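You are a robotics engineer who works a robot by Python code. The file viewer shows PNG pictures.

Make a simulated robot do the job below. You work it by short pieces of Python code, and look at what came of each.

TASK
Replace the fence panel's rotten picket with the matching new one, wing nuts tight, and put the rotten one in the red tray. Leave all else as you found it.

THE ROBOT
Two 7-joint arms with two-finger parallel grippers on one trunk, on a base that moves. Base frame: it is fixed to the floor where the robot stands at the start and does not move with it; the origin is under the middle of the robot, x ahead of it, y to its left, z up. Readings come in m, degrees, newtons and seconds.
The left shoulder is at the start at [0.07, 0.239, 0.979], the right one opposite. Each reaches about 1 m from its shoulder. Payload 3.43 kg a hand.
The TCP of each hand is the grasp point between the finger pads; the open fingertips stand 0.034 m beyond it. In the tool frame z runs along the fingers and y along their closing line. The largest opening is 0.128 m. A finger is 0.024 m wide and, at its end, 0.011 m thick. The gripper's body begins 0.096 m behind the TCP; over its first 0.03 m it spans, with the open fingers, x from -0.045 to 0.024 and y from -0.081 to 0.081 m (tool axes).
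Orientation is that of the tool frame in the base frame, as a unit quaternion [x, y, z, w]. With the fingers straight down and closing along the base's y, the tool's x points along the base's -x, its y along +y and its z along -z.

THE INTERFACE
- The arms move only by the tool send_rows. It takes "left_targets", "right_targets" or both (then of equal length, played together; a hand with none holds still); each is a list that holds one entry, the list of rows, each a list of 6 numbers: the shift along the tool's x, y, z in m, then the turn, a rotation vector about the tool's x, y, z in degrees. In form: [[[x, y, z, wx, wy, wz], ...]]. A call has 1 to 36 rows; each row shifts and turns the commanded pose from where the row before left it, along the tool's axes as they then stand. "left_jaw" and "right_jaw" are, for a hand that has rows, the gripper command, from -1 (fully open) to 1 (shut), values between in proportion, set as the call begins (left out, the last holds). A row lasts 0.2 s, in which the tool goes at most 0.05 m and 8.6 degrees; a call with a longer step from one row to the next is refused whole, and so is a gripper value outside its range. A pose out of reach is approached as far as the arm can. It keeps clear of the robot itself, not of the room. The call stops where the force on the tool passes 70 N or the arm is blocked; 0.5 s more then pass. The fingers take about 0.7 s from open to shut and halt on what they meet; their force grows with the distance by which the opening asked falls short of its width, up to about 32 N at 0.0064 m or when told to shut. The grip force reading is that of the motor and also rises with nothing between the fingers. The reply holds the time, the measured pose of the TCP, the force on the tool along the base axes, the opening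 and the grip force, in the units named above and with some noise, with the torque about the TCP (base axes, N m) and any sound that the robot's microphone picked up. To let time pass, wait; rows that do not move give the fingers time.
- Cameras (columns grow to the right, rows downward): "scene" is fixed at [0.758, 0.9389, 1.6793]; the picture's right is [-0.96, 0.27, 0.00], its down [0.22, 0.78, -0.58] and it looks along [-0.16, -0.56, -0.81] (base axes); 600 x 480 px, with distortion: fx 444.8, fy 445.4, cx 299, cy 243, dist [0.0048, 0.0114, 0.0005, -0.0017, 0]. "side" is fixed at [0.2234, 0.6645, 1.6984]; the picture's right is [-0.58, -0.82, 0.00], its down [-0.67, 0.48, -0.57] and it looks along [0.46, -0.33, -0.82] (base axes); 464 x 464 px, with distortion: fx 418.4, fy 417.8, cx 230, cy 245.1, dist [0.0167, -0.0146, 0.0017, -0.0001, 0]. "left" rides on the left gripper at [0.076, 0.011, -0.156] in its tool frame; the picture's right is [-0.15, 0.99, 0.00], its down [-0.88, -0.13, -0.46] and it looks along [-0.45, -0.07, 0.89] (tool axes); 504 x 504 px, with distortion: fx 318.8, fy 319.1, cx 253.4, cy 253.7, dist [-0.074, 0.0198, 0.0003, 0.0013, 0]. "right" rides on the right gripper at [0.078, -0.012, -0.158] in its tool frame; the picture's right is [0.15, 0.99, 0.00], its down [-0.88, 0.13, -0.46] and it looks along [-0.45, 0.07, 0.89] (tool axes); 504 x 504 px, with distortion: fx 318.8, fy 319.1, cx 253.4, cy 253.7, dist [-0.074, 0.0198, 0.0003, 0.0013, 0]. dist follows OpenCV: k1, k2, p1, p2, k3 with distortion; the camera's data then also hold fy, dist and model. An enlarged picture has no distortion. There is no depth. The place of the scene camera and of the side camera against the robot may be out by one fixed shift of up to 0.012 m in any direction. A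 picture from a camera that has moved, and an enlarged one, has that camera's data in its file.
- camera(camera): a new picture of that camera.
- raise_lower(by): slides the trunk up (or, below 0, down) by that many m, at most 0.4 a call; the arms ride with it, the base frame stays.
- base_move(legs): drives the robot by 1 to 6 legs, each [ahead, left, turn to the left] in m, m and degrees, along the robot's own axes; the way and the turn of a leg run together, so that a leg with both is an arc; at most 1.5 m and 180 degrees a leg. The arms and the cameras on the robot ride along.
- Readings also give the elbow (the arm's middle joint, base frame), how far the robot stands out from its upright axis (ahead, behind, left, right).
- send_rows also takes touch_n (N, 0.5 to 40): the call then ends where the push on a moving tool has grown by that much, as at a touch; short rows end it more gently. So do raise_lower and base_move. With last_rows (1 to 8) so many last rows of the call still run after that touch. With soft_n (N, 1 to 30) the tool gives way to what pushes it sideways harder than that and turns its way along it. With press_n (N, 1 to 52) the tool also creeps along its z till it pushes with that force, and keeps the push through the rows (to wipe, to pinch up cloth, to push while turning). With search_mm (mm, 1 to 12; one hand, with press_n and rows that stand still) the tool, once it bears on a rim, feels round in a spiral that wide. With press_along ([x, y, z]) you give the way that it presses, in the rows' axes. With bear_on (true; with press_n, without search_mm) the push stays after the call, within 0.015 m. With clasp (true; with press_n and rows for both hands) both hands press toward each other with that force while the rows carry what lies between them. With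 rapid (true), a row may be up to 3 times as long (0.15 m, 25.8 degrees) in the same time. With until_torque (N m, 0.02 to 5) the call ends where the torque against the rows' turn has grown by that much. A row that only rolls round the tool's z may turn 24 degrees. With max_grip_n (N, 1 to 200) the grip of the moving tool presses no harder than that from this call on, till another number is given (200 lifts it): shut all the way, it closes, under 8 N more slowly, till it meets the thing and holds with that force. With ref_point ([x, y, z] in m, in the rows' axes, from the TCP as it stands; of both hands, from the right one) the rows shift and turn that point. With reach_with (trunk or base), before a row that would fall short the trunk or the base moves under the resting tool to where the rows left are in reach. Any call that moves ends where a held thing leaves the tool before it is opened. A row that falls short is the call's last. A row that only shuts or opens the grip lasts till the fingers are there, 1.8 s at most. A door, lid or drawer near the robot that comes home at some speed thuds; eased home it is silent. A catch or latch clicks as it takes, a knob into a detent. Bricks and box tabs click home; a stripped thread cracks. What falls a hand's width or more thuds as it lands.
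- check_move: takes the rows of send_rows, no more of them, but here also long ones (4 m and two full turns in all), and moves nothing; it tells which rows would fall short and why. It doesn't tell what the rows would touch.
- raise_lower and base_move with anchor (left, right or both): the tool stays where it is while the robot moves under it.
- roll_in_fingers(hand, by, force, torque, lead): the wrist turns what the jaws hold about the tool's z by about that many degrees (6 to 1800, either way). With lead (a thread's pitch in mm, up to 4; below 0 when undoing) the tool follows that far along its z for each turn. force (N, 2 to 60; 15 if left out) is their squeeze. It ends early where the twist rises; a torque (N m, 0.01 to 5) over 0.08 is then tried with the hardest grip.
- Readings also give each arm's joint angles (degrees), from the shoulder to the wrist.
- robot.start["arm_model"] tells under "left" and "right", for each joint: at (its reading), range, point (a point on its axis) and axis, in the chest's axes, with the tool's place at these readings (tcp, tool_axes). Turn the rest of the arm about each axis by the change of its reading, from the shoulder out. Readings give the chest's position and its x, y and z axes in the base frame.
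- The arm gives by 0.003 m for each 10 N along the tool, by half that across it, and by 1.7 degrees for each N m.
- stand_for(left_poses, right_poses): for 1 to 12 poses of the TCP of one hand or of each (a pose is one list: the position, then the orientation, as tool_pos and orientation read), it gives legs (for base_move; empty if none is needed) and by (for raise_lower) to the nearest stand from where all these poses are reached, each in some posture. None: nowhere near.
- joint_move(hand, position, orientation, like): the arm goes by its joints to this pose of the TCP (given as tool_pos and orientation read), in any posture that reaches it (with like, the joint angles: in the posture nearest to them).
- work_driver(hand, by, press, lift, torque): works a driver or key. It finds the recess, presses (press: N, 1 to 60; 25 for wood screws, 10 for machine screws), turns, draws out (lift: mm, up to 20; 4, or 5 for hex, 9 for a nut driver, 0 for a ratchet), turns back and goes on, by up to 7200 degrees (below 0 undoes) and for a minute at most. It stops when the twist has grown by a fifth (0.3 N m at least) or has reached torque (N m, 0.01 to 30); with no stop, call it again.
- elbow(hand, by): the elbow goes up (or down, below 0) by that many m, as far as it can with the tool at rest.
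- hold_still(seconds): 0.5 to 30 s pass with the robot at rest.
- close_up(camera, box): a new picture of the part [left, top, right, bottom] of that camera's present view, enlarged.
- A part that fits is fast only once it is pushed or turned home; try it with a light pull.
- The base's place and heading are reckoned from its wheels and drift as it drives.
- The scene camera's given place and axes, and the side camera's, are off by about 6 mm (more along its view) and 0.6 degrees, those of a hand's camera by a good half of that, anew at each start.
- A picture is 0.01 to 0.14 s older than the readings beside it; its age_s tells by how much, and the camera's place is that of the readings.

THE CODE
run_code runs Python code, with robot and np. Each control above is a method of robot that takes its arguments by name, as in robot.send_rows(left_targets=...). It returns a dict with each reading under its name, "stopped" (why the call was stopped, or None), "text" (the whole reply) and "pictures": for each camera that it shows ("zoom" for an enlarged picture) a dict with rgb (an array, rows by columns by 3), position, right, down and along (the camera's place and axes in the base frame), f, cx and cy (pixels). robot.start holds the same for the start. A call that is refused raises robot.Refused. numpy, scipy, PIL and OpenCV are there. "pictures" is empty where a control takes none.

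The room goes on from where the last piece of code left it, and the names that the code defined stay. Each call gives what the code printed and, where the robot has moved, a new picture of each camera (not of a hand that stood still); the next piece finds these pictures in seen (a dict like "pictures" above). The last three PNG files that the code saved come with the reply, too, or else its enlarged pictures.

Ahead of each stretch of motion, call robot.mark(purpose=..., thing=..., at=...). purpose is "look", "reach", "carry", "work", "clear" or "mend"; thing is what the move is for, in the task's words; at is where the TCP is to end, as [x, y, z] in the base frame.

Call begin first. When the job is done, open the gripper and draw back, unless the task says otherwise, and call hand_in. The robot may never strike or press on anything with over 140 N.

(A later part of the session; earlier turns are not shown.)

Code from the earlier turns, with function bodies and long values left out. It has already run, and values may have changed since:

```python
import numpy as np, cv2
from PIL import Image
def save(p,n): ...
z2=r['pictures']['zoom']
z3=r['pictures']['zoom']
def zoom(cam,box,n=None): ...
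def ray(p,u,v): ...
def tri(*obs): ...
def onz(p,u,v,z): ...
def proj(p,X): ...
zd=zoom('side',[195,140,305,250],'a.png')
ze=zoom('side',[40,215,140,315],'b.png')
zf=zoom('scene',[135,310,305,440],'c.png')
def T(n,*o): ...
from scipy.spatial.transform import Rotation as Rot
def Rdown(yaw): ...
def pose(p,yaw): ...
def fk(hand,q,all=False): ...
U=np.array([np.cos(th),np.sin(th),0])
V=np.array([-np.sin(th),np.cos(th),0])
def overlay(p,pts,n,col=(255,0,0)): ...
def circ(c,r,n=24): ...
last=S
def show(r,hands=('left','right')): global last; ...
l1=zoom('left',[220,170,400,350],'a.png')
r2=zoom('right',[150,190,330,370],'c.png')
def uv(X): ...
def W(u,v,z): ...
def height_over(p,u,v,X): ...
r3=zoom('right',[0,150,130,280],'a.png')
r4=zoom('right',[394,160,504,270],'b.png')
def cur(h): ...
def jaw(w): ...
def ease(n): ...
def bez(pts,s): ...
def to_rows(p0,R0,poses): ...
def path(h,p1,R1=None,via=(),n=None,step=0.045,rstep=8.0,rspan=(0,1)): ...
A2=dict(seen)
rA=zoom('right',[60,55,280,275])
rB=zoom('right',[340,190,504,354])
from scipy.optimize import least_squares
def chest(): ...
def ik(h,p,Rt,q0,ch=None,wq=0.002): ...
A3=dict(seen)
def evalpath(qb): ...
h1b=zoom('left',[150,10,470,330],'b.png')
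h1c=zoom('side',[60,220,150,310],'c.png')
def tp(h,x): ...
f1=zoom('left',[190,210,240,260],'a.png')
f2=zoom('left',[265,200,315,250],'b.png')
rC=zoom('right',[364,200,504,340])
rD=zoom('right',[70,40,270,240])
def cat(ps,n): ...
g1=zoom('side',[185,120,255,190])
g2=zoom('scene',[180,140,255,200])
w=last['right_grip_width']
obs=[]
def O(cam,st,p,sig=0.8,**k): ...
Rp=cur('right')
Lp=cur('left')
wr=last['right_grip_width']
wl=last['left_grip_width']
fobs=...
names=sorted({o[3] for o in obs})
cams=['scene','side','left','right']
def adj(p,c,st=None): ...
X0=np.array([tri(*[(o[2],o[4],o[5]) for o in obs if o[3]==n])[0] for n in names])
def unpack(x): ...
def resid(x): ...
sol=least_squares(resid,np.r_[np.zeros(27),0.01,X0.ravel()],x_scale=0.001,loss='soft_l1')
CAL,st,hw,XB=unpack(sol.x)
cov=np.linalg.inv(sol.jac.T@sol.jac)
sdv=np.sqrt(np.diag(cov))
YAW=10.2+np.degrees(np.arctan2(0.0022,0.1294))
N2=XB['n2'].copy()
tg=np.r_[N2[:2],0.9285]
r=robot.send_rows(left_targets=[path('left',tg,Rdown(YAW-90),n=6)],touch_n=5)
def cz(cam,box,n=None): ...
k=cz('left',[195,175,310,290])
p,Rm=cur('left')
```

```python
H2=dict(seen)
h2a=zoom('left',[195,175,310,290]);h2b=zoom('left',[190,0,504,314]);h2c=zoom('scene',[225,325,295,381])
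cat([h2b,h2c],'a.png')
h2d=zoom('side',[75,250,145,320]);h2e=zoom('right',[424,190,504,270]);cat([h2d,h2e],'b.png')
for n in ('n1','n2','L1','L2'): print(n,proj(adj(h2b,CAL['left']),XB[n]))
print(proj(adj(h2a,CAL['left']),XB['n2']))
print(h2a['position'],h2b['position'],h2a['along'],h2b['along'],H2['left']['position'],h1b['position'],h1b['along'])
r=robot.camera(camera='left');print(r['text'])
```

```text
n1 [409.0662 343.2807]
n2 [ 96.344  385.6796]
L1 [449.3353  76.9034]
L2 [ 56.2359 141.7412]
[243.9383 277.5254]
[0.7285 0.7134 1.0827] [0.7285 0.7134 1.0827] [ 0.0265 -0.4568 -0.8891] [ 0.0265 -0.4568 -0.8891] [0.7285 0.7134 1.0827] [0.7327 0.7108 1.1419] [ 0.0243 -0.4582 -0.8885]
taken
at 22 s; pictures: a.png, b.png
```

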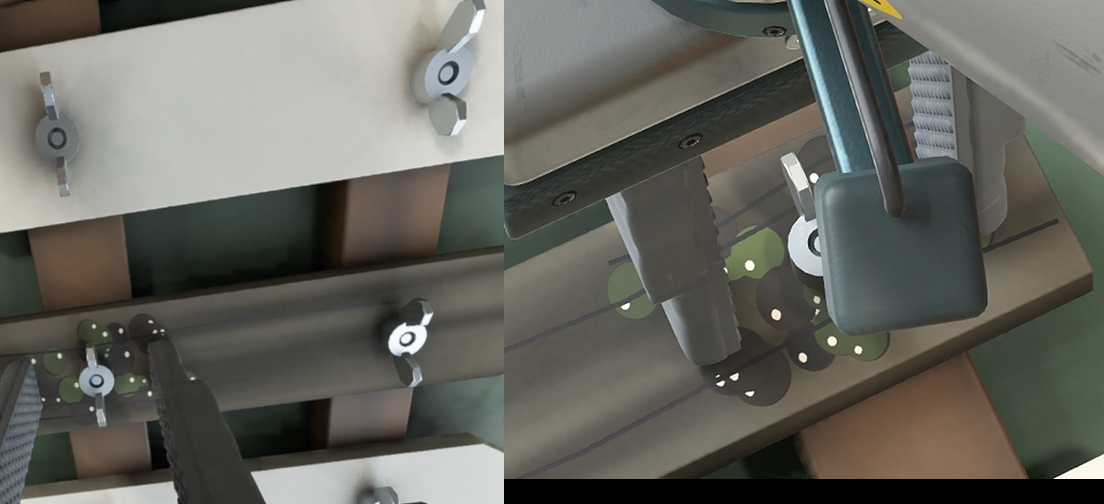

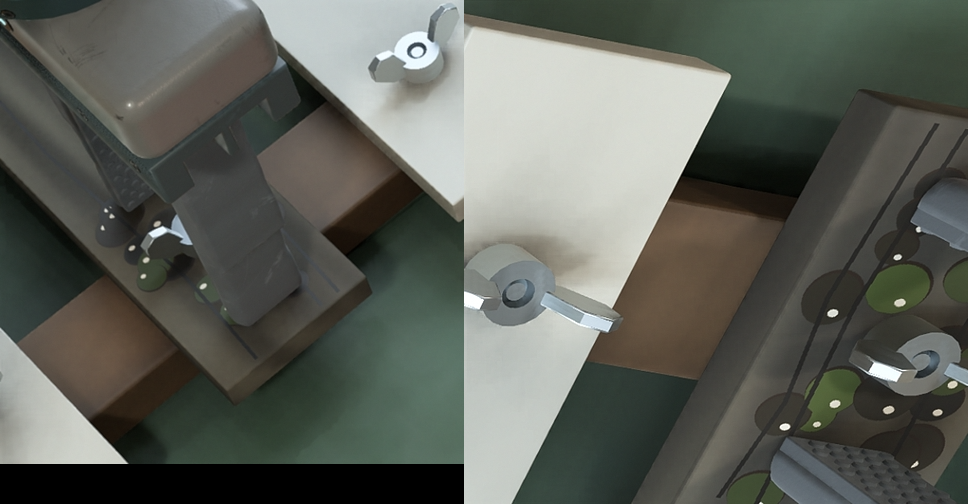

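```python
aL=adj(h2a,CAL['left']);aR=adj(h2e,CAL['right']);aS=adj(h2d,CAL['side']);aC=adj(h2c,CAL['scene']);aLb=adj(h2b,CAL['left'])
for sx in (-1,1):
    for sy in (-1,1):
        X=tp('left',[sx*0.0115,sy*0.0252,0.034]);print(sx,sy,proj(aL,X),proj(aR,X),proj(aS,X),proj(aC,X))
print('n2',proj(aR,XB['n2']),proj(aS,XB['n2']),proj(aC,XB['n2']))
p,Rm=cur('left')
for z in (0.898,0.900,0.902):
    q={k:onz(aLb,*x,z) for k,x in dict(n2=(96,380),n1=(407.5,338.5),L2=(57.5,138.5),L1=(448.5,72.5)).items()}
    print(z,[round(float(np.linalg.norm(q[a]-q[b])),4) for a,b in (('n1','n2'),('L1','L2'),('L1','n1'),('L2','n2'))],Rm.inv().apply(onz(aL,244.5,264,z)-p))
print(tri((aR,321,436),(aS,128,211))[0]-tp('left',[-0.0115,0.0252,0.034]))
```

```text
-1 -1 [ 84.6767 345.5323] [451.347  220.0994] [281.7039 264.4586] [415.3528 155.8441]
-1 1 [403.1356 304.1579] [330.5329 430.4345] [185.8469 170.2125] [198.7829 255.1479]
1 -1 [ 54.0803 210.8237] [551.4937 238.147 ] [224.0648 310.9666] [460.4443 247.857 ]
1 1 [388.2003 165.1448] [425.8305 446.4371] [128.4251 214.7485] [241.4227 350.1851]
n2 [460.2341 361.131 ] [194.695  224.0517] [319.1842 241.8298]
0.898 [0.1305, 0.1301, 0.0921, 0.0917] [0.0006 0.0021 0.0297]
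0.9 [0.1291, 0.1287, 0.0911, 0.0907] [0.0015 0.0023 0.0277]
0.902 [0.1277, 0.1273, 0.0902, 0.0897] [0.0024 0.0024 0.0257]
[ 0.0079  0.0207 -0.0205]
at 22 s; pictures: none, as the robot has not moved
```

```python
Z6=[0.]*6
r=robot.send_rows(left_targets=[[[0.0012,0.0022,0,0,0,0]]],left_jaw=jaw(0.026));show(r,['left'])
r=robot.send_rows(left_targets=[[Z6]*3],left_jaw=1.0);show(r,['left']);print(r['text'])
def nutview(n='a.png',dz=0.028):
    k=cz('left',[205,185,300,280]);c=tp('left',[0,0,dz])
    overlay(k,circ(c,0.0075)+[c],n);return k
k=nutview()
```

```text
t 22.3 stopped None
  left [0.7344 0.6391 0.9275] uv 0.836 0.4989 ypr [-79.13  -0.18  -0.15] F [0.2, 0.2, -0.7] M [-0.01, 0.03, -0.03] w 0.0258 g 0.0 q [86.6, 29.0, -86.4, 93.1, 86.8, -91.7, -27.3]
t 23.3 stopped None
  left [0.7342 0.639  0.9275] uv 0.8358 0.4989 ypr [-79.13  -0.16   0.02] F [-0.5, 1.4, -0.1] M [0.01, -0.01, 0.03] w 0.0141 g 32.4 q [86.6, 29.0, -86.5, 93.1, 86.9, -91.8, -27.2]
clock: 23.3
left_tool_pos: [0.7342, 0.639, 0.9275]
left_orientation: [0.637, 0.771, 0.001, 0.001]
left_force: [-0.5, 1.4, -0.1]
left_mean force: [-0.26, 0.65, 0.12]
left_moment: [0.01, -0.01, 0.03]
left_grip_width: 0.0141
left_grasp_force: 32.4
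left_joint angles: [86.6, 29.0, -86.5, 93.1, 86.9, -91.8, -27.2]
left_elbow: [0.4971, 0.8839, 1.1574]
right_tool_pos: [0.761, 0.3165, 1.0985]
right_orientation: [-0.113, 0.994, 0.0, 0.002]
right_force: [0.2, 0.5, 0.4]
right_mean force: [-0.07, 0.07, -0.18]
right_moment: [0.01, -0.01, -0.02]
right_grip_width: 0.0797
right_grasp_force: 0.1
right_joint angles: [109.2, 37.3, -93.1, 99.2, -74.0, 95.8, -118.8]
right_elbow: [0.6355, 0.0039, 1.2939]
left joints allow a turn about the tool's z of: [140.0, -200.0]
trunk travel left (down, up): [-0.659, 0.281]
robot x, y, heading: [0.1339, 0.3799, 12.1]
stands out: [0.708, 0.299, 0.491, 0.546]
chest position: [0.1371, 0.3794, 1.1769]
chest axes: [[0.9782, 0.2074, -0.0046], [-0.2074, 0.9782, 0.0001], [0.0045, 0.0009, 1.0]]
at 23 s; pictures: scene, left, side, a.png
```

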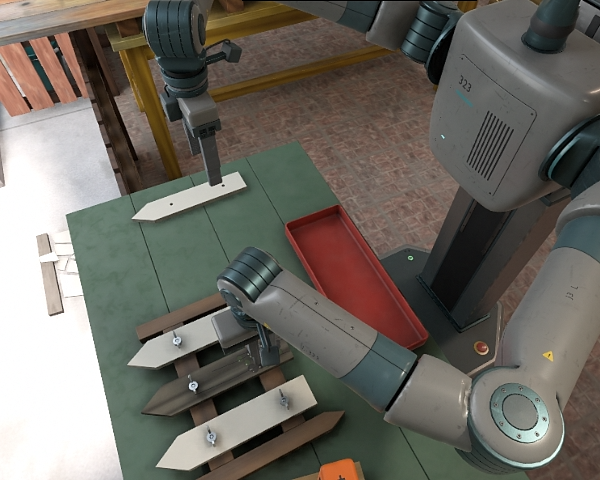

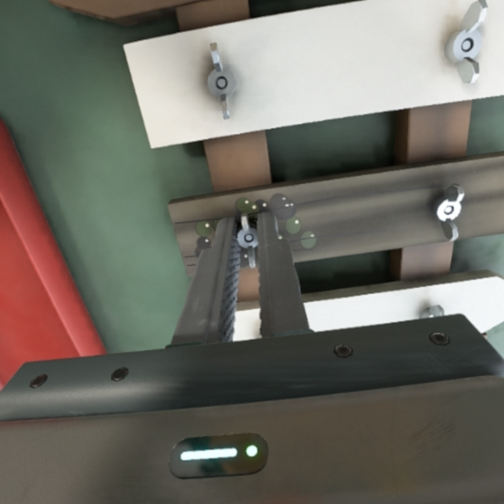

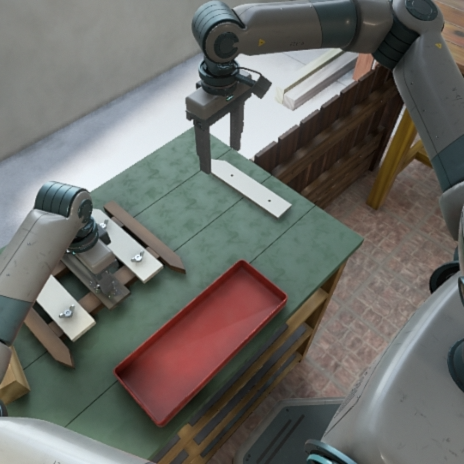

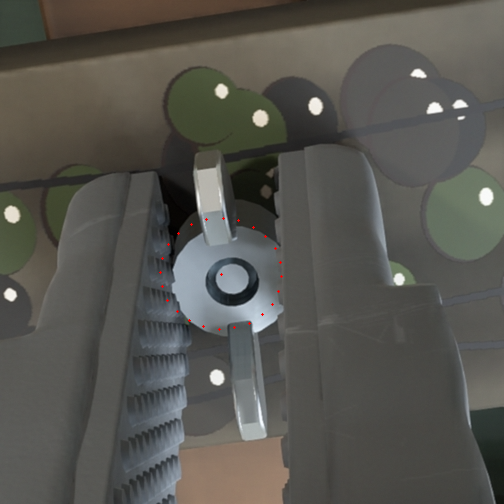

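```python
def panelview():
    return zoom('side',[75,190,195,310])
def shift_between(a,b,pt,h=16,s=14):
    A=cv2.cvtColor(np.asarray(a['rgb']).astype(np.uint8),cv2.COLOR_RGB2GRAY).astype(np.float32);B=cv2.cvtColor(np.asarray(b['rgb']).astype(np.uint8),cv2.COLOR_RGB2GRAY).astype(np.float32)
    x,y=map(int,pt);t=A[y-h:y+h,x-h:x+h];R_=cv2.matchTemplate(B[y-h-s:y+h+s,x-h-s:x+h+s],t,cv2.TM_CCOEFF_NORMED)
    j,i=np.unravel_index(R_.argmax(),R_.shape)
    def sub(m,z,p): return 0.5*(m-p)/(m-2*z+p)
    di=sub(*R_[j,i-1:i+2]) if 0<i<2*s else 0;dj=sub(*R_[j-1:j+2,i]) if 0<j<2*s else 0
    return np.round([i-s+di,j-s+dj,R_.max()],2)
print('panel',shift_between(h2d,zoom('side',[75,250,145,320]),(417,51)))
robot.mark(purpose='work',thing='near wing nut of the rotten picket',at=[float(x) for x in cur('left')[0]+[0,0,0.008]])
r=robot.send_rows(left_targets=[[[0,0,0,0,0,-3.]]*5],until_torque=1.0);show(r,['left'])
b=zoom('side',[75,250,145,320],'b.png');print('panel',shift_between(h2d,b,(417,51)))
k=nutview()
```

```text
panel [-0.23 -0.23  0.98]
t 24.7 stopped None
  left [0.734  0.6388 0.9275] uv 0.8355 0.4987 ypr [-64.42   0.    -0.  ] F [-2.8, 0.0, 3.2] M [-0.02, 0.05, -0.03] w 0.0141 g 31.8 q [86.2, 28.8, -85.9, 92.8, 86.6, -92.4, -12.5]
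panel [-0.24 -0.24  0.98]
at 25 s; pictures: scene, left, side, b.png, a.png
```

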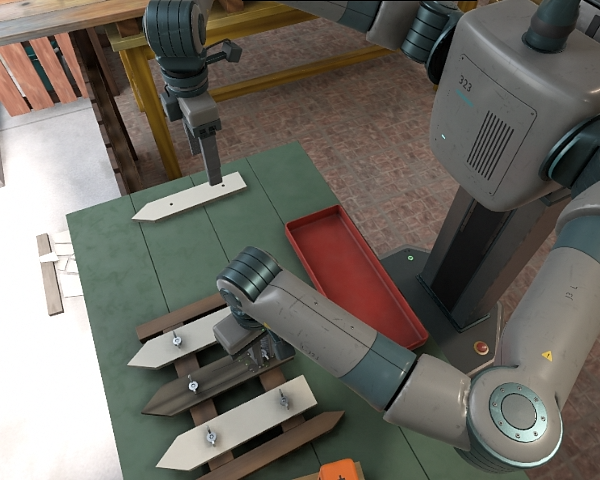

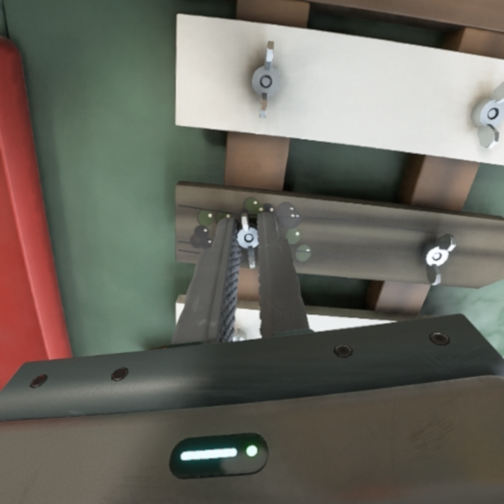

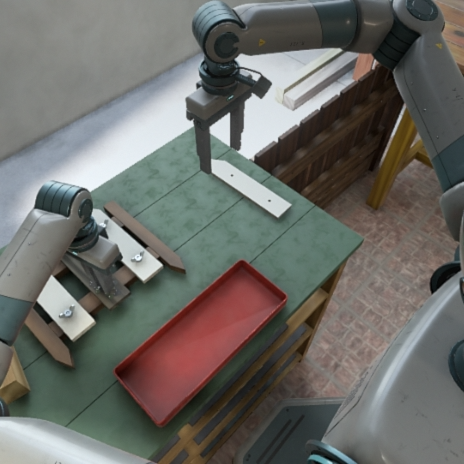

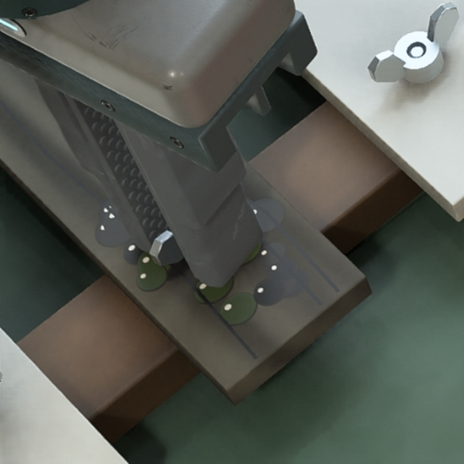

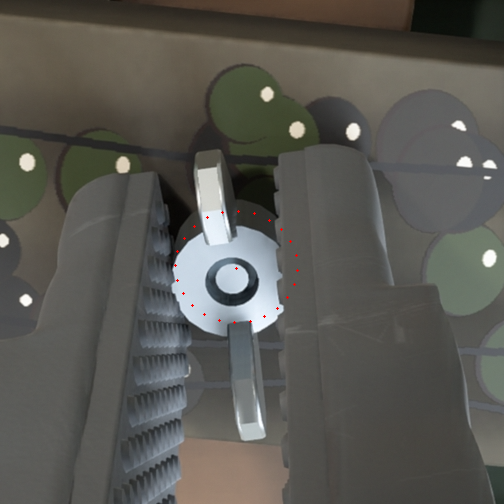

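```python
def roll_rows(deg,dz,mx=23.5):
    n=1
    while True:
        d=np.diff(np.r_[0,0.4*ease(n)+0.6*np.arange(1,n+1)/n])
        if abs(deg)*d.max()<=mx: break
        n+=1
    return [[0,0,float(dz*x),0,0,float(deg*x)] for x in d]
try:
    r=robot.send_rows(left_targets=[roll_rows(-165,-0.0007,mx=14)],ref_point=[-0.0014,0,0],until_torque=1.0)
except robot.Refused as e:
    print(e);r=robot.send_rows(left_targets=[roll_rows(-165,-0.0007,mx=8.5)],ref_point=[-0.0014,0,0],until_torque=1.0)
show(r,['left']);print(r['text'])
b=zoom('side',[75,250,145,320],'b.png');print('panel',shift_between(h2d,b,(417,51)))
k=nutview()
```

```text
t 28.0 stopped None
  left [0.7347 0.6364 0.9273] uv 0.8358 0.4962 ypr [100.87   0.35   0.29] F [-2.2, 2.2, 3.5] M [-0.01, 0.1, -0.03] w 0.0141 g 32.3 q [83.6, 28.1, -81.9, 92.5, 84.3, -95.5, 152.7]
clock: 28.0
left_tool_pos: [0.7347, 0.6364, 0.9273]
left_orientation: [0.771, -0.637, -0.004, 0.0]
left_force: [-2.2, 2.2, 3.5]
left_moment: [-0.01, 0.1, -0.03]
left_grip_width: 0.0141
left_grasp_force: 32.3
left_joint angles: [83.6, 28.1, -81.9, 92.5, 84.3, -95.5, 152.7]
left_elbow: [0.5013, 0.88, 1.1401]
right_tool_pos: [0.7608, 0.3166, 1.0986]
right_orientation: [-0.113, 0.994, 0.0, 0.002]
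right_force: [0.2, 0.1, 0.1]
right_moment: [0.0, 0.01, 0.01]
right_grip_width: 0.0797
right_grasp_force: 0.1
right_joint angles: [109.0, 37.3, -93.1, 99.2, -74.1, 95.7, -118.7]
right_elbow: [0.6337, 0.002, 1.2946]
left joints allow a turn about the tool's z of: [320.0, -20.0]
trunk travel left (down, up): [-0.659, 0.281]
robot x, y, heading: [0.1339, 0.3799, 12.1]
stands out: [0.709, 0.299, 0.488, 0.546]
chest position: [0.1371, 0.3778, 1.1782]
chest axes: [[0.9782, 0.2074, -0.0042], [-0.2074, 0.9783, -0.0001], [0.0041, 0.001, 1.0]]
panel [-0.22 -0.31  0.98]
at 28 s; pictures: scene, left, side, b.png, a.png
```

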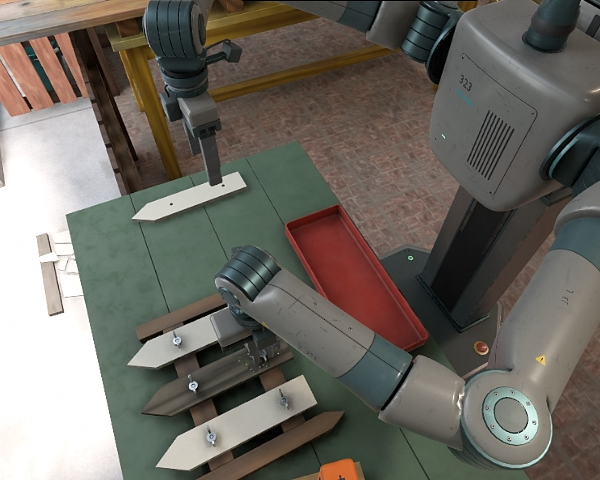

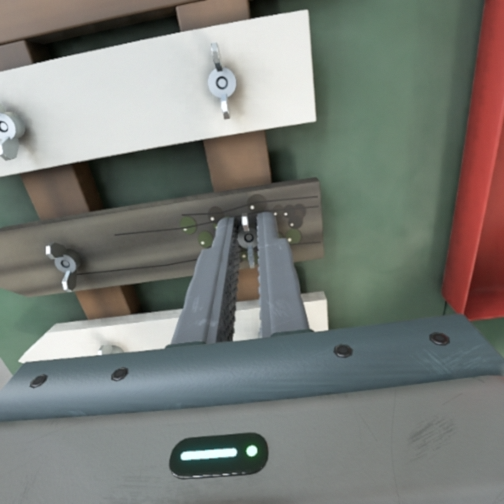

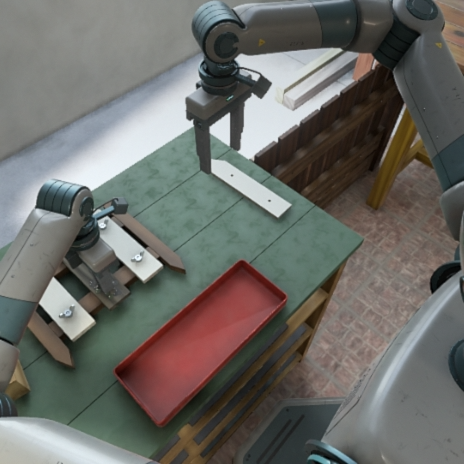

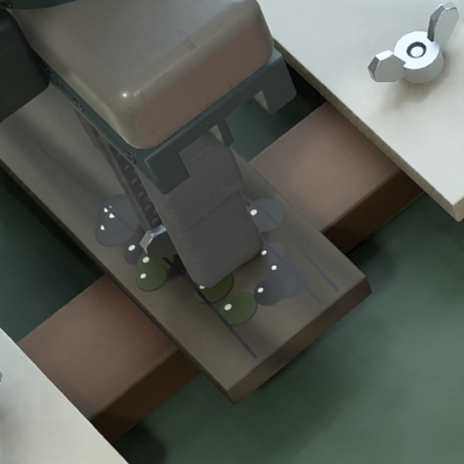

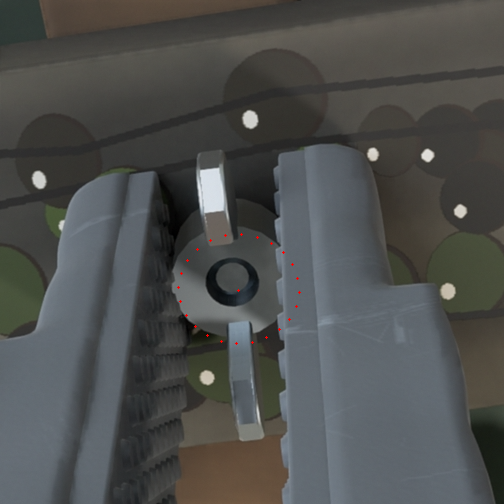

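```python
JO=jaw(0.05)
def line(r,tag=''):
    global last
    last=r;p=np.array(r['left_tool_pos']);F=np.array(r.get('left_mean force',r['left_force']))
    e=(Rot.from_quat(r['left_orientation'])*Rot.from_quat([0,1,0,0]).inv()).as_euler('zyx',degrees=True)
    snd=[l for l in r['text'].split('\n') if 'sound' in l or 'hear' in l]
    print(tag,r['clock'],uv(p),np.round(e,1),'Fuvz',np.round(uv(F),1),'Mz',r['left_moment'][2],'w',r['left_grip_width'],'q7',r['left_joint angles'][6],'elb',np.round(uv(np.array(r['left_elbow'])),2),r['stopped'] or '',*snd)
    return uv(F)
def back(deg,shift):
    # open, then roll back; the world shift is spread over the roll
    p0,R0=cur('left');rows=roll_rows(deg,0);a=np.cumsum([x[5] for x in rows])
    poses=[(p0+np.array(shift)*x/deg,R0*Rot.from_euler('z',x,degrees=True)) for x in a]
    rows=to_rows(p0,R0,poses)
    for x in rows: x[3]=x[4]=0.
    return robot.send_rows(left_targets=[[Z6]+rows],left_jaw=JO)
def stroke(deg,dz,**k):
    return robot.send_rows(left_targets=[[Z6]+roll_rows(deg,dz)],left_jaw=1.0,**k)
turns=0.5
r=back(180,0.0013*V-0.0002*U+[0,0,0.0005]);line(r,'back');kk=[zoom('left',[205,185,300,280])]
r=stroke(-180,-0.0005-0.0013);turns+=0.5;F=line(r,'undo %.1f'%turns)
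kk.append(zoom('left',[205,185,300,280]));cat(kk,'a.png')
b=zoom('side',[75,250,145,320]);print('panel',shift_between(h2d,b,(417,51)))
```

```text
back 31.2 [0.8364 0.4974 0.9282] [-79.1  -0.2  -0.1] Fuvz [-0.3  0.6  0. ] Mz -0.01 w 0.0499 q7 -27.2 elb [0.64 0.78 1.15] 
undo 1.0 34.2 [0.8372 0.4973 0.9292] [101.    0.1   0.1] Fuvz [-0.6  0.3 -3.5] Mz -0.07 w 0.0137 q7 152.7 elb [0.64 0.78 1.14] 
panel [-0.53 -4.52  0.94]
at 34 s; pictures: scene, side, a.png
```

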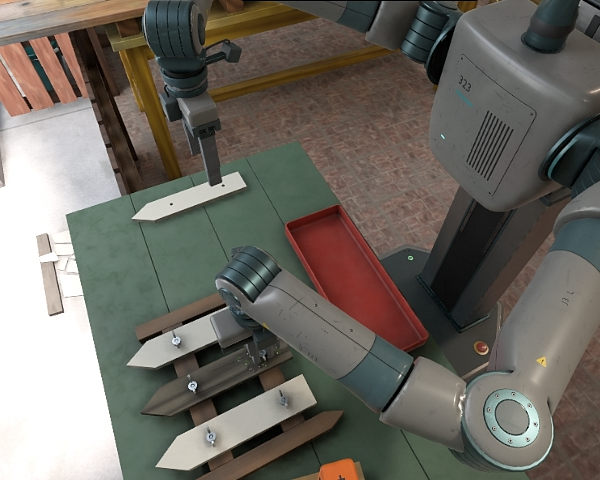

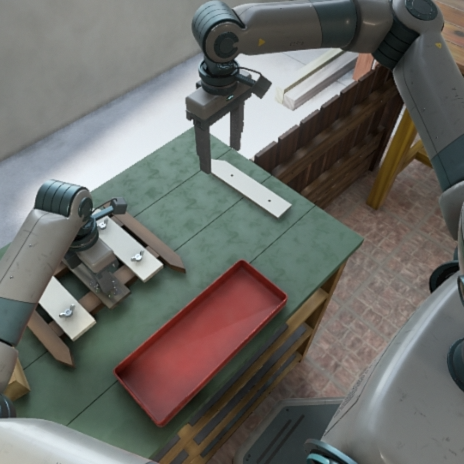

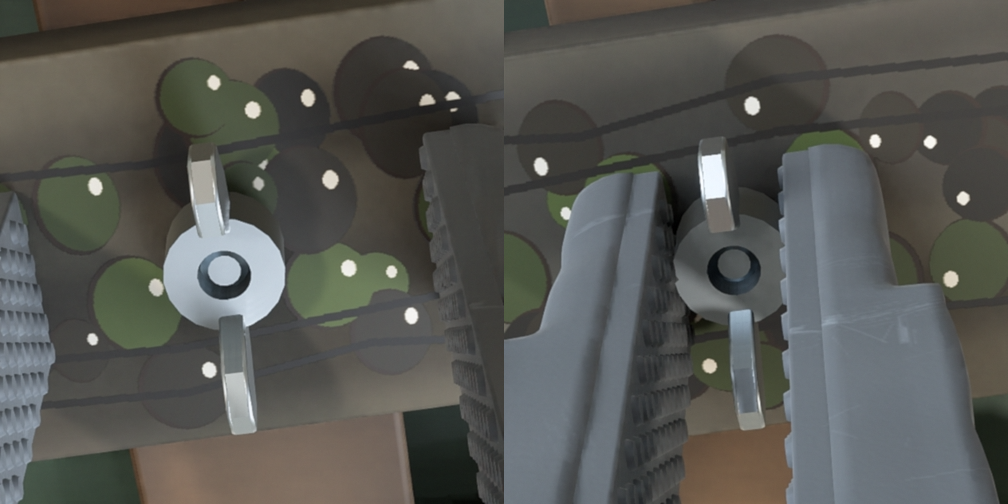

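```python
def ortho(r,d,a):
    u_,s_,vt=np.linalg.svd(np.array([r,d,a]).T);return u_@vt
MOUNT={'left':(np.array([0.076,0.011,-0.156]),ortho([-0.147,0.989,0],[-0.881,-0.131,-0.455],[-0.45,-0.067,0.8905])),
       'right':(np.array([0.078,-0.012,-0.158]),ortho([0.147,0.989,0],[-0.881,0.131,-0.455],[-0.45,0.067,0.8905]))}
def toolcam(h,p):
    q=dict(p);pos,M=MOUNT[h];q.update(position=pos,right=M[:,0],down=M[:,1],along=M[:,2]);return adj(q,CAL[h])
NB=[205,185,300,280]
TPL=(kk[0],(224,274))
def gray(p): return cv2.cvtColor(np.asarray(p['rgb']).astype(np.uint8),cv2.COLOR_RGB2GRAY).astype(np.float32)
def hubpx(k):
    g=cv2.GaussianBlur(gray(k),(0,0),1.2);gx=cv2.Sobel(g,cv2.CV_32F,1,0);gy=cv2.Sobel(g,cv2.CV_32F,0,1)
    m=np.hypot(gx,gy)+25;gx/=m;gy/=m
    kx=np.zeros((141,141),np.float32);ky=kx.copy()
    for rad,sg,wt in ((60.5,-1,1),(26,1,0.7)):
        for a in np.linspace(0,2*np.pi,180,endpoint=False):
            x,y=rad*np.cos(a),0.92*rad*np.sin(a);i,j=int(round(70+x)),int(round(70+y))
            kx[j,i]+=sg*wt*np.cos(a);ky[j,i]+=sg*wt*np.sin(a)
    s=cv2.filter2D(gx,-1,kx)+cv2.filter2D(gy,-1,ky);s=s[180:360,150:320];j,i=np.unravel_index(s.argmax(),s.shape)
    return np.array([i+150,j+180]),float(s.max())
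def nutoff(k):
    px,sc_=hubpx(k);c=toolcam('left',k);return onz(c,*px,0.028)-onz(c,231,270,0.028),px,sc_
print(nutoff(kk[0]),nutoff(kk[1]))
def undo_cycle(dz0,pull=0.0,corr=np.zeros(3)):
    global turns
    r=back(180,np.r_[corr[:2],dz0]);line(r,' back')
    if r['stopped']: return None
    k=zoom('left',NB);off,px,sc_=nutoff(k);print('   nut',px,round(sc_),off*1e3);pics.append(k)
    if sc_<70 or np.linalg.norm(off)>0.004: return None
    first=[float(off[0]),float(off[1]),0,0,0,0] if np.linalg.norm(off)>0.0004 else Z6
    if np.linalg.norm(off)>0.0009:
        robot.send_rows(left_targets=[[first]],left_jaw=jaw(0.024));first=Z6;off=off*0
    rows=roll_rows(-180,-0.0005)
    for x in rows[-2:]: x[2]-=pull/2
    ref=[float(off[0]),float(off[1])*0,0]
    r=robot.send_rows(left_targets=[[Z6]+rows],left_jaw=1.0);turns+=0.5
    F=line(r,'undo %.1f'%turns)
    return None if r['stopped'] else (F,Rdown(YAW-90).apply(off))
pics=[];dz0=-0.0013;corr=np.zeros(3)
for i in range(4):
    o=undo_cycle(dz0,0,corr*0.7);dz0=0
    if o is None: break
    corr=o[1]
    print('   panel',shift_between(h2d,zoom('side',[75,250,145,320]),(417,51)))
cat(pics,'a.png');e2=zoom('right',[444,210,504,270],'b.png')
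```

```text
(array([-0.0004, -0.0009,  0.    ]), array([224, 274]), 247.10568237304688) (array([ 0.    , -0.0001,  0.    ]), array([230, 270]), 184.4212188720703)
 back 37.0 [0.8374 0.4969 0.9292] [-79.1   0.    0.2] Fuvz [-0.3 -0.6  0.4] Mz -0.02 w 0.0497 q7 -27.2 elb [0.65 0.78 1.16] 
   nut [229 276] 248 [-0.7619 -0.3677  0.    ]
undo 1.5 40.0 [0.8368 0.4973 0.9297] [101.    0.1  -0.1] Fuvz [-0.4 -0.7  0.5] Mz -0.06 w 0.0136 q7 152.7 elb [0.65 0.78 1.14] 
   panel [-0.1  -2.22  0.99]
 back 43.0 [0.8362 0.4965 0.93  ] [-78.8  -0.2  -0.3] Fuvz [-0.1  0.4 -0.7] Mz 0.02 w 0.0499 q7 -26.9 elb [0.64 0.78 1.15] 
   nut [230 267] 247 [ 0.4161 -0.0597  0.    ]
undo 2.0 45.8 [0.8341 0.4971 0.9301] [101.2  -0.1   0.2] Fuvz [1.1 2.1 0.7] Mz -0.03 w 0.0138 q7 153.1 elb [0.64 0.78 1.14] 
   panel [ 1.32 -2.82  0.98]
 back 48.6 [0.8374 0.4962 0.9305] [-79.   -0.1  -0.2] Fuvz [ 0.3 -0.2 -0.3] Mz -0.04 w 0.05 q7 -27.1 elb [0.64 0.78 1.16] 
   nut [229 267] 239 [ 0.4342 -0.1812  0.    ]
undo 2.5 51.6 [0.8374 0.4966 0.931 ] [101.   0.  -0.] Fuvz [-0.5 -0.7 -0.5] Mz -0.04 w 0.0137 q7 152.8 elb [0.64 0.78 1.14] 
   panel [ 1.04 -3.1   0.99]
 back 54.6 [0.8376 0.4964 0.9302] [-78.9  -0.2  -0.3] Fuvz [-0.  -0.1  0.1] Mz 0.0 w 0.0498 q7 -27.0 elb [0.64 0.78 1.16] 
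   nut [228 272] 240 [-0.2115 -0.4064  0.    ]
undo 3.0 57.6 [0.836  0.4971 0.9304] [101.   -0.1   0.1] Fuvz [ 0.2  1.4 -0.1] Mz -0.06 w 0.0138 q7 153.0 elb [0.65 0.78 1.14] 
   panel [ 0.91 -3.4   0.97]
at 58 s; pictures: scene, side, b.png
```

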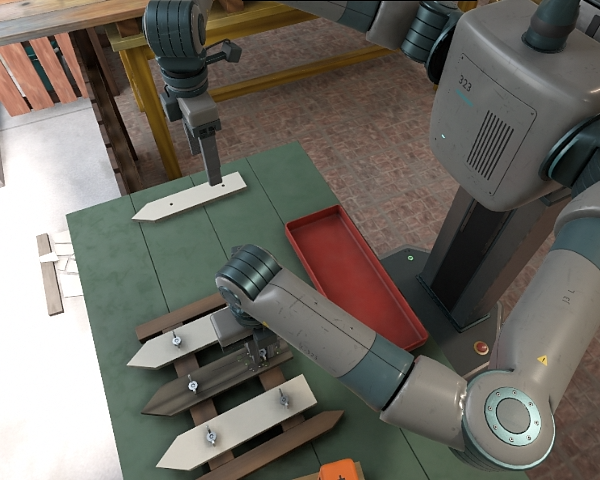

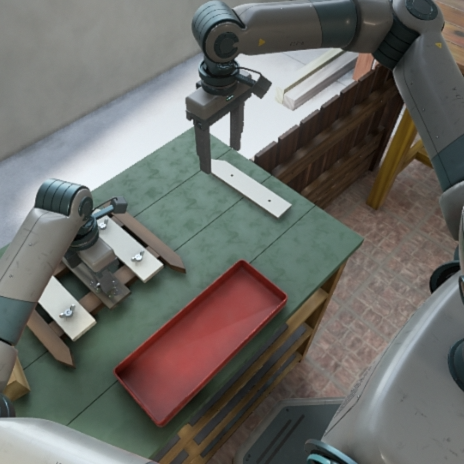

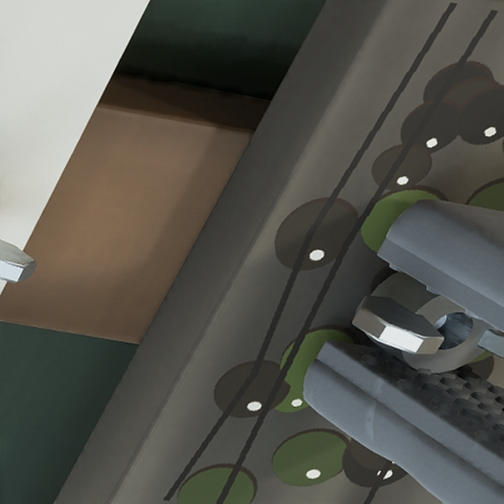

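```python
cnt=[0]
def out(ps):
    cnt[0]+=1;cat(ps,'o%03d.png'%cnt[0])
def crop(p,c,h=90,s=3):
    a=np.asarray(p['rgb']).astype(np.uint8)[int(c[1])-h:int(c[1])+h,int(c[0])-h:int(c[0])+h]
    return {'rgb':cv2.resize(a,None,fx=s,fy=s,interpolation=cv2.INTER_CUBIC)}
out([crop(p,hubpx(p)[0]-[0,20],100,2) for p in [kk[0],pics[1],pics[3]]])
```

```text
at 58 s; pictures: o001.png
```

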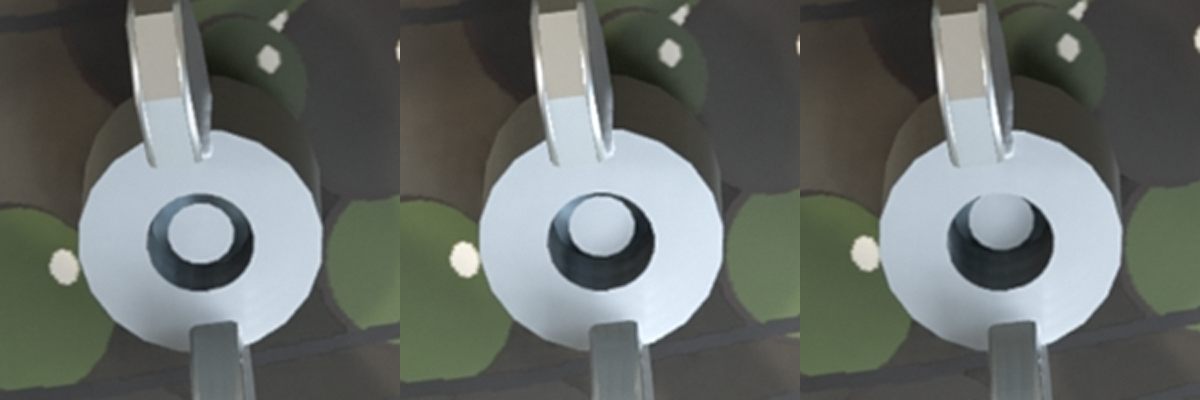

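```python
pics=[];dz0=0.0003
for i in range(10):
    o=undo_cycle(dz0,0.0012,corr*0.5);dz0=-0.0012
    if o is None: break
    corr=o[1]
    print('   panel',shift_between(h2d,zoom('side',[75,250,145,320]),(417,51)))
    if o[0][2]>-1.5: break
out([crop(p,hubpx(p)[0]-[0,20],100,2) for p in pics[-2:]+[zoom('left',NB)]])
```

```text
back 60.4 [0.8377 0.4964 0.934 ] [-79.1   0.2  -0. ] Fuvz [ 0.8 -0.3  0.1] Mz -0.02 w 0.0499 q7 -27.0 elb [0.65 0.78 1.16] 
   nut [229 265] 238 [ 0.6991 -0.1399  0.    ]
undo 3.5 63.2 [0.8359 0.496  0.933 ] [101.    0.    0.2] Fuvz [ 1.   0.3 -2.3] Mz -0.03 w 0.0136 q7 153.0 elb [0.64 0.78 1.14] 
   panel [ 1.12 -3.78  0.98]
 back 66.1 [0.8357 0.4975 0.9329] [-79.3  -0.2   0. ] Fuvz [0.7 0.2 0.9] Mz -0.03 w 0.0498 q7 -27.1 elb [0.65 0.78 1.16] 
   nut [233 266] 238 [0.4944 0.3254 0.    ]
undo 4.0 69.1 [0.836  0.4979 0.9333] [101.    0.1  -0.2] Fuvz [-2.  -1.6 -2.5] Mz -0.04 w 0.0139 q7 152.7 elb [0.65 0.78 1.14] 
   panel [ 1.11 -3.79  0.99]
 back 71.9 [0.8354 0.4961 0.9329] [-79.1  -0.1   0.1] Fuvz [ 0.1 -0.8 -0.6] Mz -0.01 w 0.0499 q7 -26.8 elb [0.64 0.78 1.16] 
   nut [236 265] 242 [0.5727 0.7103 0.    ]
undo 4.5 75.3 [0.8376 0.4964 0.9347] [100.8   0.1  -0.1] Fuvz [ 0.4 -0.5 -2.3] Mz -0.05 w 0.0139 q7 152.4 elb [0.64 0.78 1.15] 
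   panel [-3.41 -3.15  0.97]
 back 78.1 [0.8366 0.4963 0.9342] [-79.4  -0.1  -0.1] Fuvz [-0.7  0.5 -0.3] Mz 0.0 w 0.0497 q7 -27.4 elb [0.64 0.78 1.16] 
   nut [232 255] 240 [1.9651 0.4293 0.    ]
undo 5.0 81.7 [0.8374 0.4991 0.9355] [101.    0.1  -0.1] Fuvz [ 1.  -0.6 -4.8] Mz -0.05 w 0.0138 q7 152.5 elb [0.64 0.78 1.15] 
   panel [-7.32  2.94  0.98]
 back 85.0 [0.8376 0.4988 0.9357] [-79.3   0.1  -0.1] Fuvz [ 0.5 -0.2 -0.4] Mz 0.01 w 0.0496 q7 -27.8 elb [0.65 0.78 1.16] 
   nut [228 255] 242 [ 2.0371 -0.0551  0.    ]
undo 5.5 88.6 [0.8378 0.5003 0.9384] [100.9  -0.2  -0.1] Fuvz [-0.3 -1.7 -0.3] Mz 0.0 w 0.0138 q7 152.6 elb [0.64 0.78 1.15] 
   panel [-7.43  3.39  0.95]
at 89 s; pictures: scene, left, side, o002.png
```

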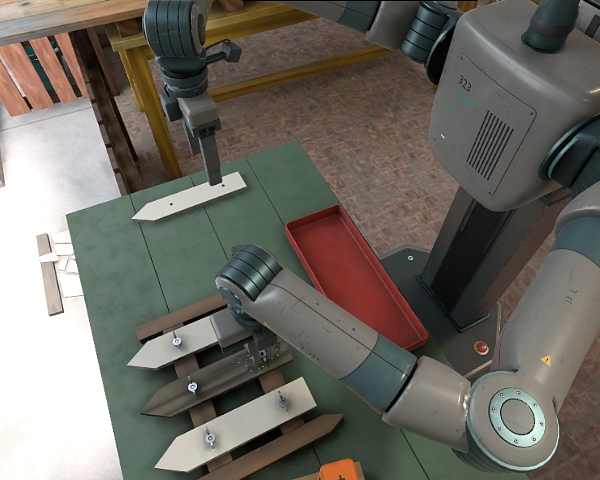

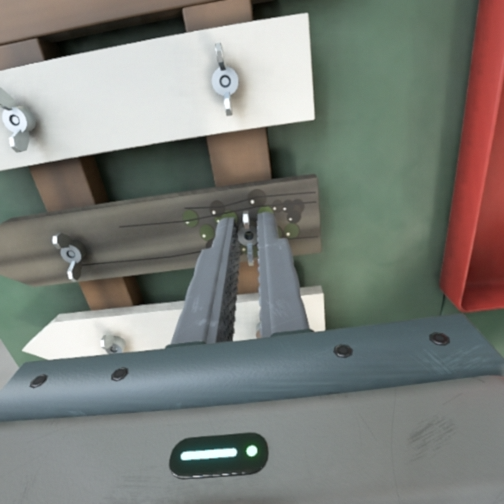

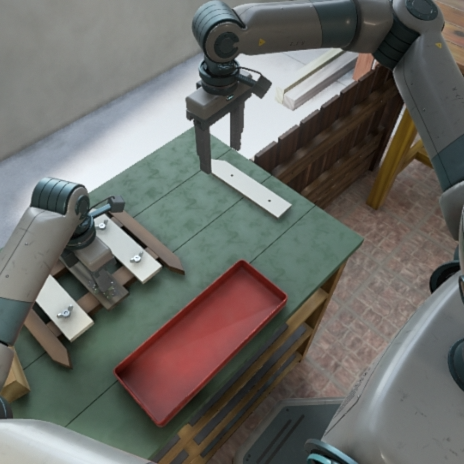

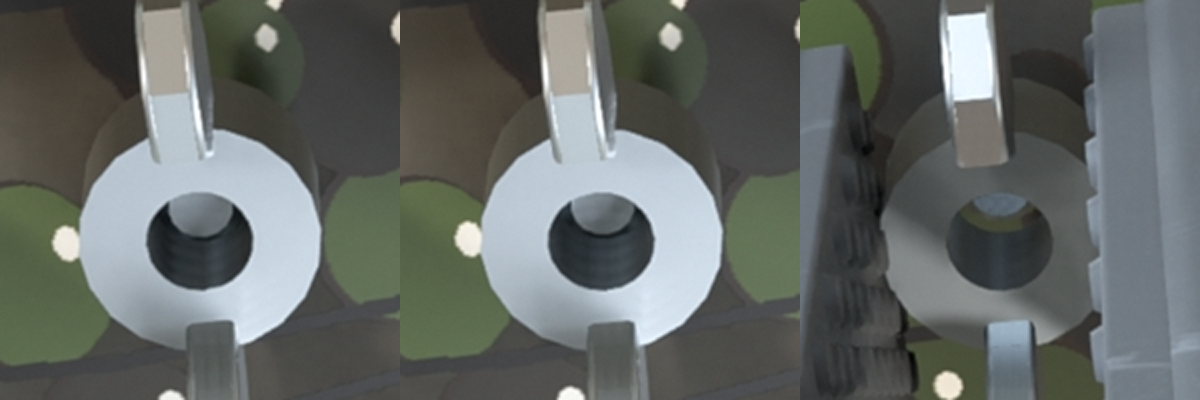

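```python
PARK=W(0.735,0.545,0.898)
robot.mark(purpose='carry',thing='near wing nut',at=[float(x) for x in PARK])
r=robot.send_rows(left_targets=[[[0,0,-0.003,0,0,0]]*2],touch_n=3);F=line(r,'lift')
if r['stopped'] is None and F[2]>-2:
    p,_=cur('left')
    rows=path('left',PARK+[0,0,0.012],Rdown(YAW),via=[p+[0,0,0.03],PARK+[0,0,0.085]-0.008*U],rspan=(0,0.95),rstep=8.4)
    print(len(rows),robot.check_move(left_targets=[rows])['text'])
    r=robot.send_rows(left_targets=[rows]);line(r,'carry')
    r=robot.send_rows(left_targets=[[[0,0,0.002,0,0,0]]*11],touch_n=2.5);line(r,'down')
out([zoom('left',NB),zoom('right',[384,60,504,180])])
```

```text
lift 89.5 [0.8365 0.5022 0.942 ] [100.9  -0.2  -0.1] Fuvz [ 0.8 -0.   0.6] Mz 0.0 w 0.0138 q7 152.5 elb [0.64 0.78 1.15] 
15 every row is in reach
carry 93.0 [0.7363 0.5436 0.9115] [11.3 -0.  -0.2] Fuvz [ 0.9 -1.2  0.4] Mz 0.02 w 0.0138 q7 73.0 elb [0.59 0.86 1.13] 
down 95.5 [0.7354 0.5445 0.8969] [11.4 -0.1 -0.1] Fuvz [-0.5  0.2  0.7] Mz 0.03 w 0.0138 q7 72.8 elb [0.6  0.85 1.12] stopped in row 10 (left hand): the force on the tool changed by as much as was asked; the commanded pose now lies on the row's line, as far along as the tool got
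at 95 s; pictures: scene, left, side, o003.png
```

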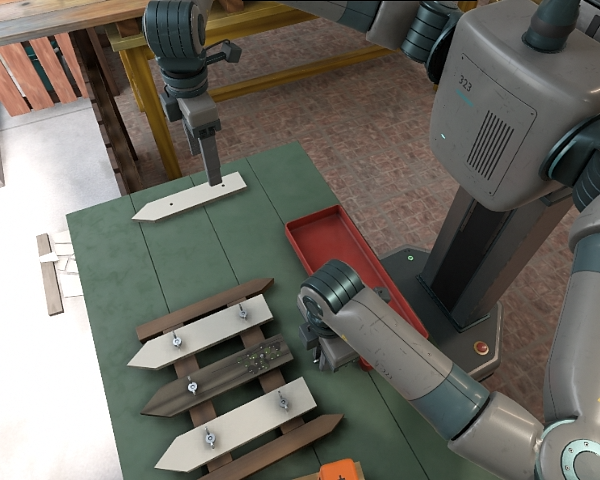

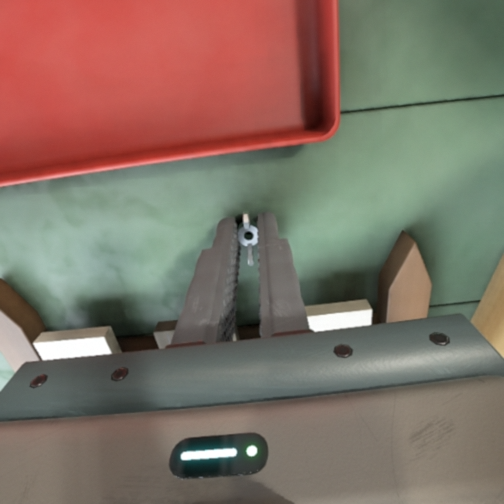

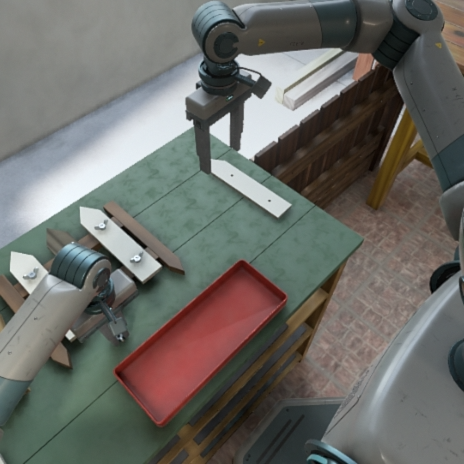

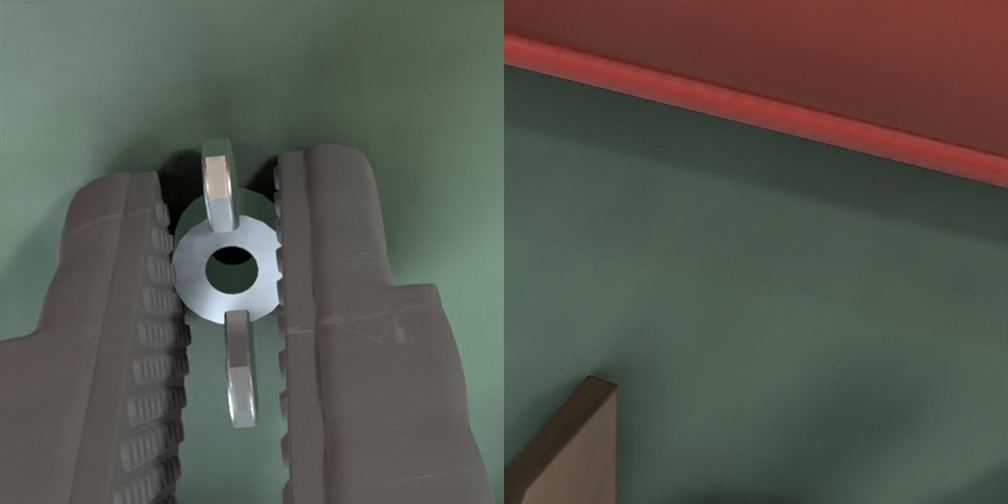

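```python
PARKED=cur('left')
s1=zoom('scene',[135,310,305,440]);s2=zoom('scene',[247,343,277,367]);e3=zoom('right',[364,200,504,340])
out([s1,s2]);out([e3,zoom('right',[474,235,504,265])])
sa=adj(s1,CAL['scene'])
PP=dict(n1=(205,276),R1=(148,117.5),L2=(525.5,328))
for n,x in PP.items():
    d=shift_between(zf,s1,x);print(n,d,uv(onz(sa,x[0]+d[0],x[1]+d[1],0.9005)-onz(sa,*x,0.9005))*1e3)
```

```text
n1 [-2.66  3.87  0.93] [1.7471 1.258  0.    ]
R1 [-0.8   2.7   0.91] [0.7996 1.262  0.    ]
L2 [-2.83  7.34  0.85] [ 2.6422  2.5567 -0.    ]
at 95 s; pictures: o004.png, o005.png
```

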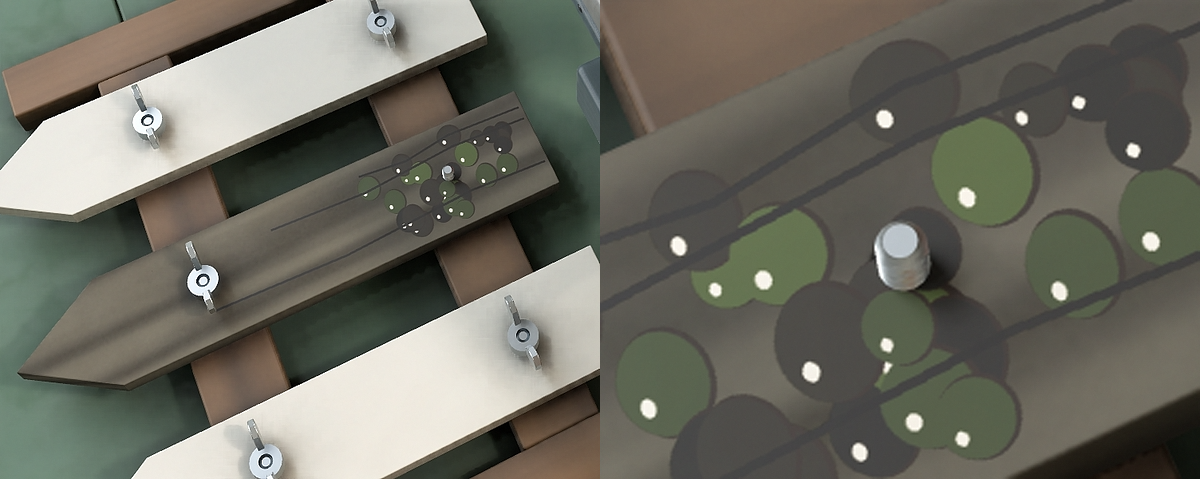

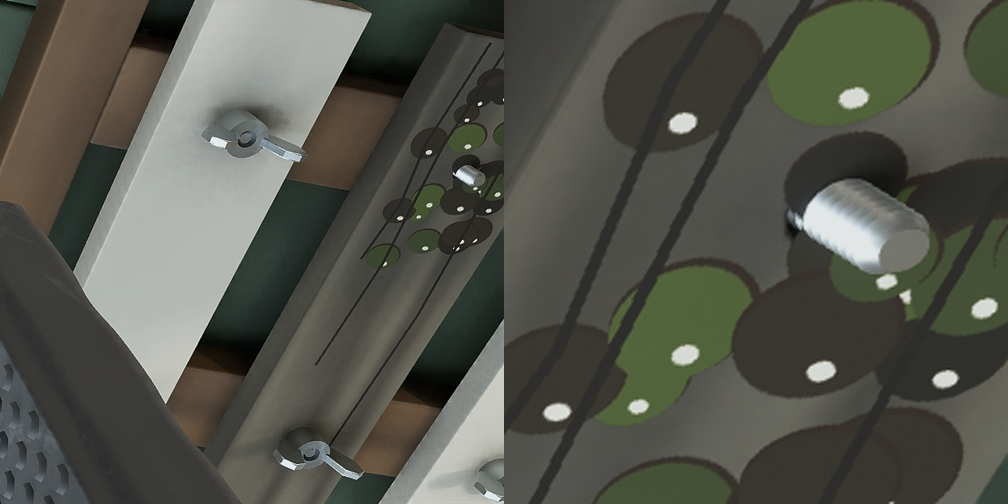

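```python
YAW=10.6
tg=W(0.9668,0.5008,0.9295)
robot.mark(purpose='reach',thing='far wing nut of the rotten picket',at=[float(x) for x in tg])
p,_=cur('left')
rows=path('left',tg,Rdown(YAW-90),via=[p+[0,0,0.07],p+[0,0,0.10],tg+[0,0,0.09],tg+[0,0,0.06]],rspan=(0.08,0.88),rstep=8.4,step=0.035)
c=robot.check_move(left_targets=[rows])['text'];print(len(rows),c)
if 'every' in c:
    r=robot.send_rows(left_targets=[[Z6]+rows],left_jaw=JO);line(r,'at n1')
    k=zoom('left',NB);print(nutoff(k));k2=zoom('left',[0,0,320,320]);out([k,k2])
```

```text
18 every row is in reach
at n1 100.1 [0.9683 0.4989 0.9277] [-79.5   0.3  -0. ] Fuvz [-0.8  0.2 -0.6] Mz 0.03 w 0.0498 q7 -51.5 elb [0.68 0.68 1.16] 
(array([ 0.0013, -0.0008,  0.    ]), array([223, 261]), 247.8121337890625)
at 100 s; pictures: scene, left, side, o006.png
```

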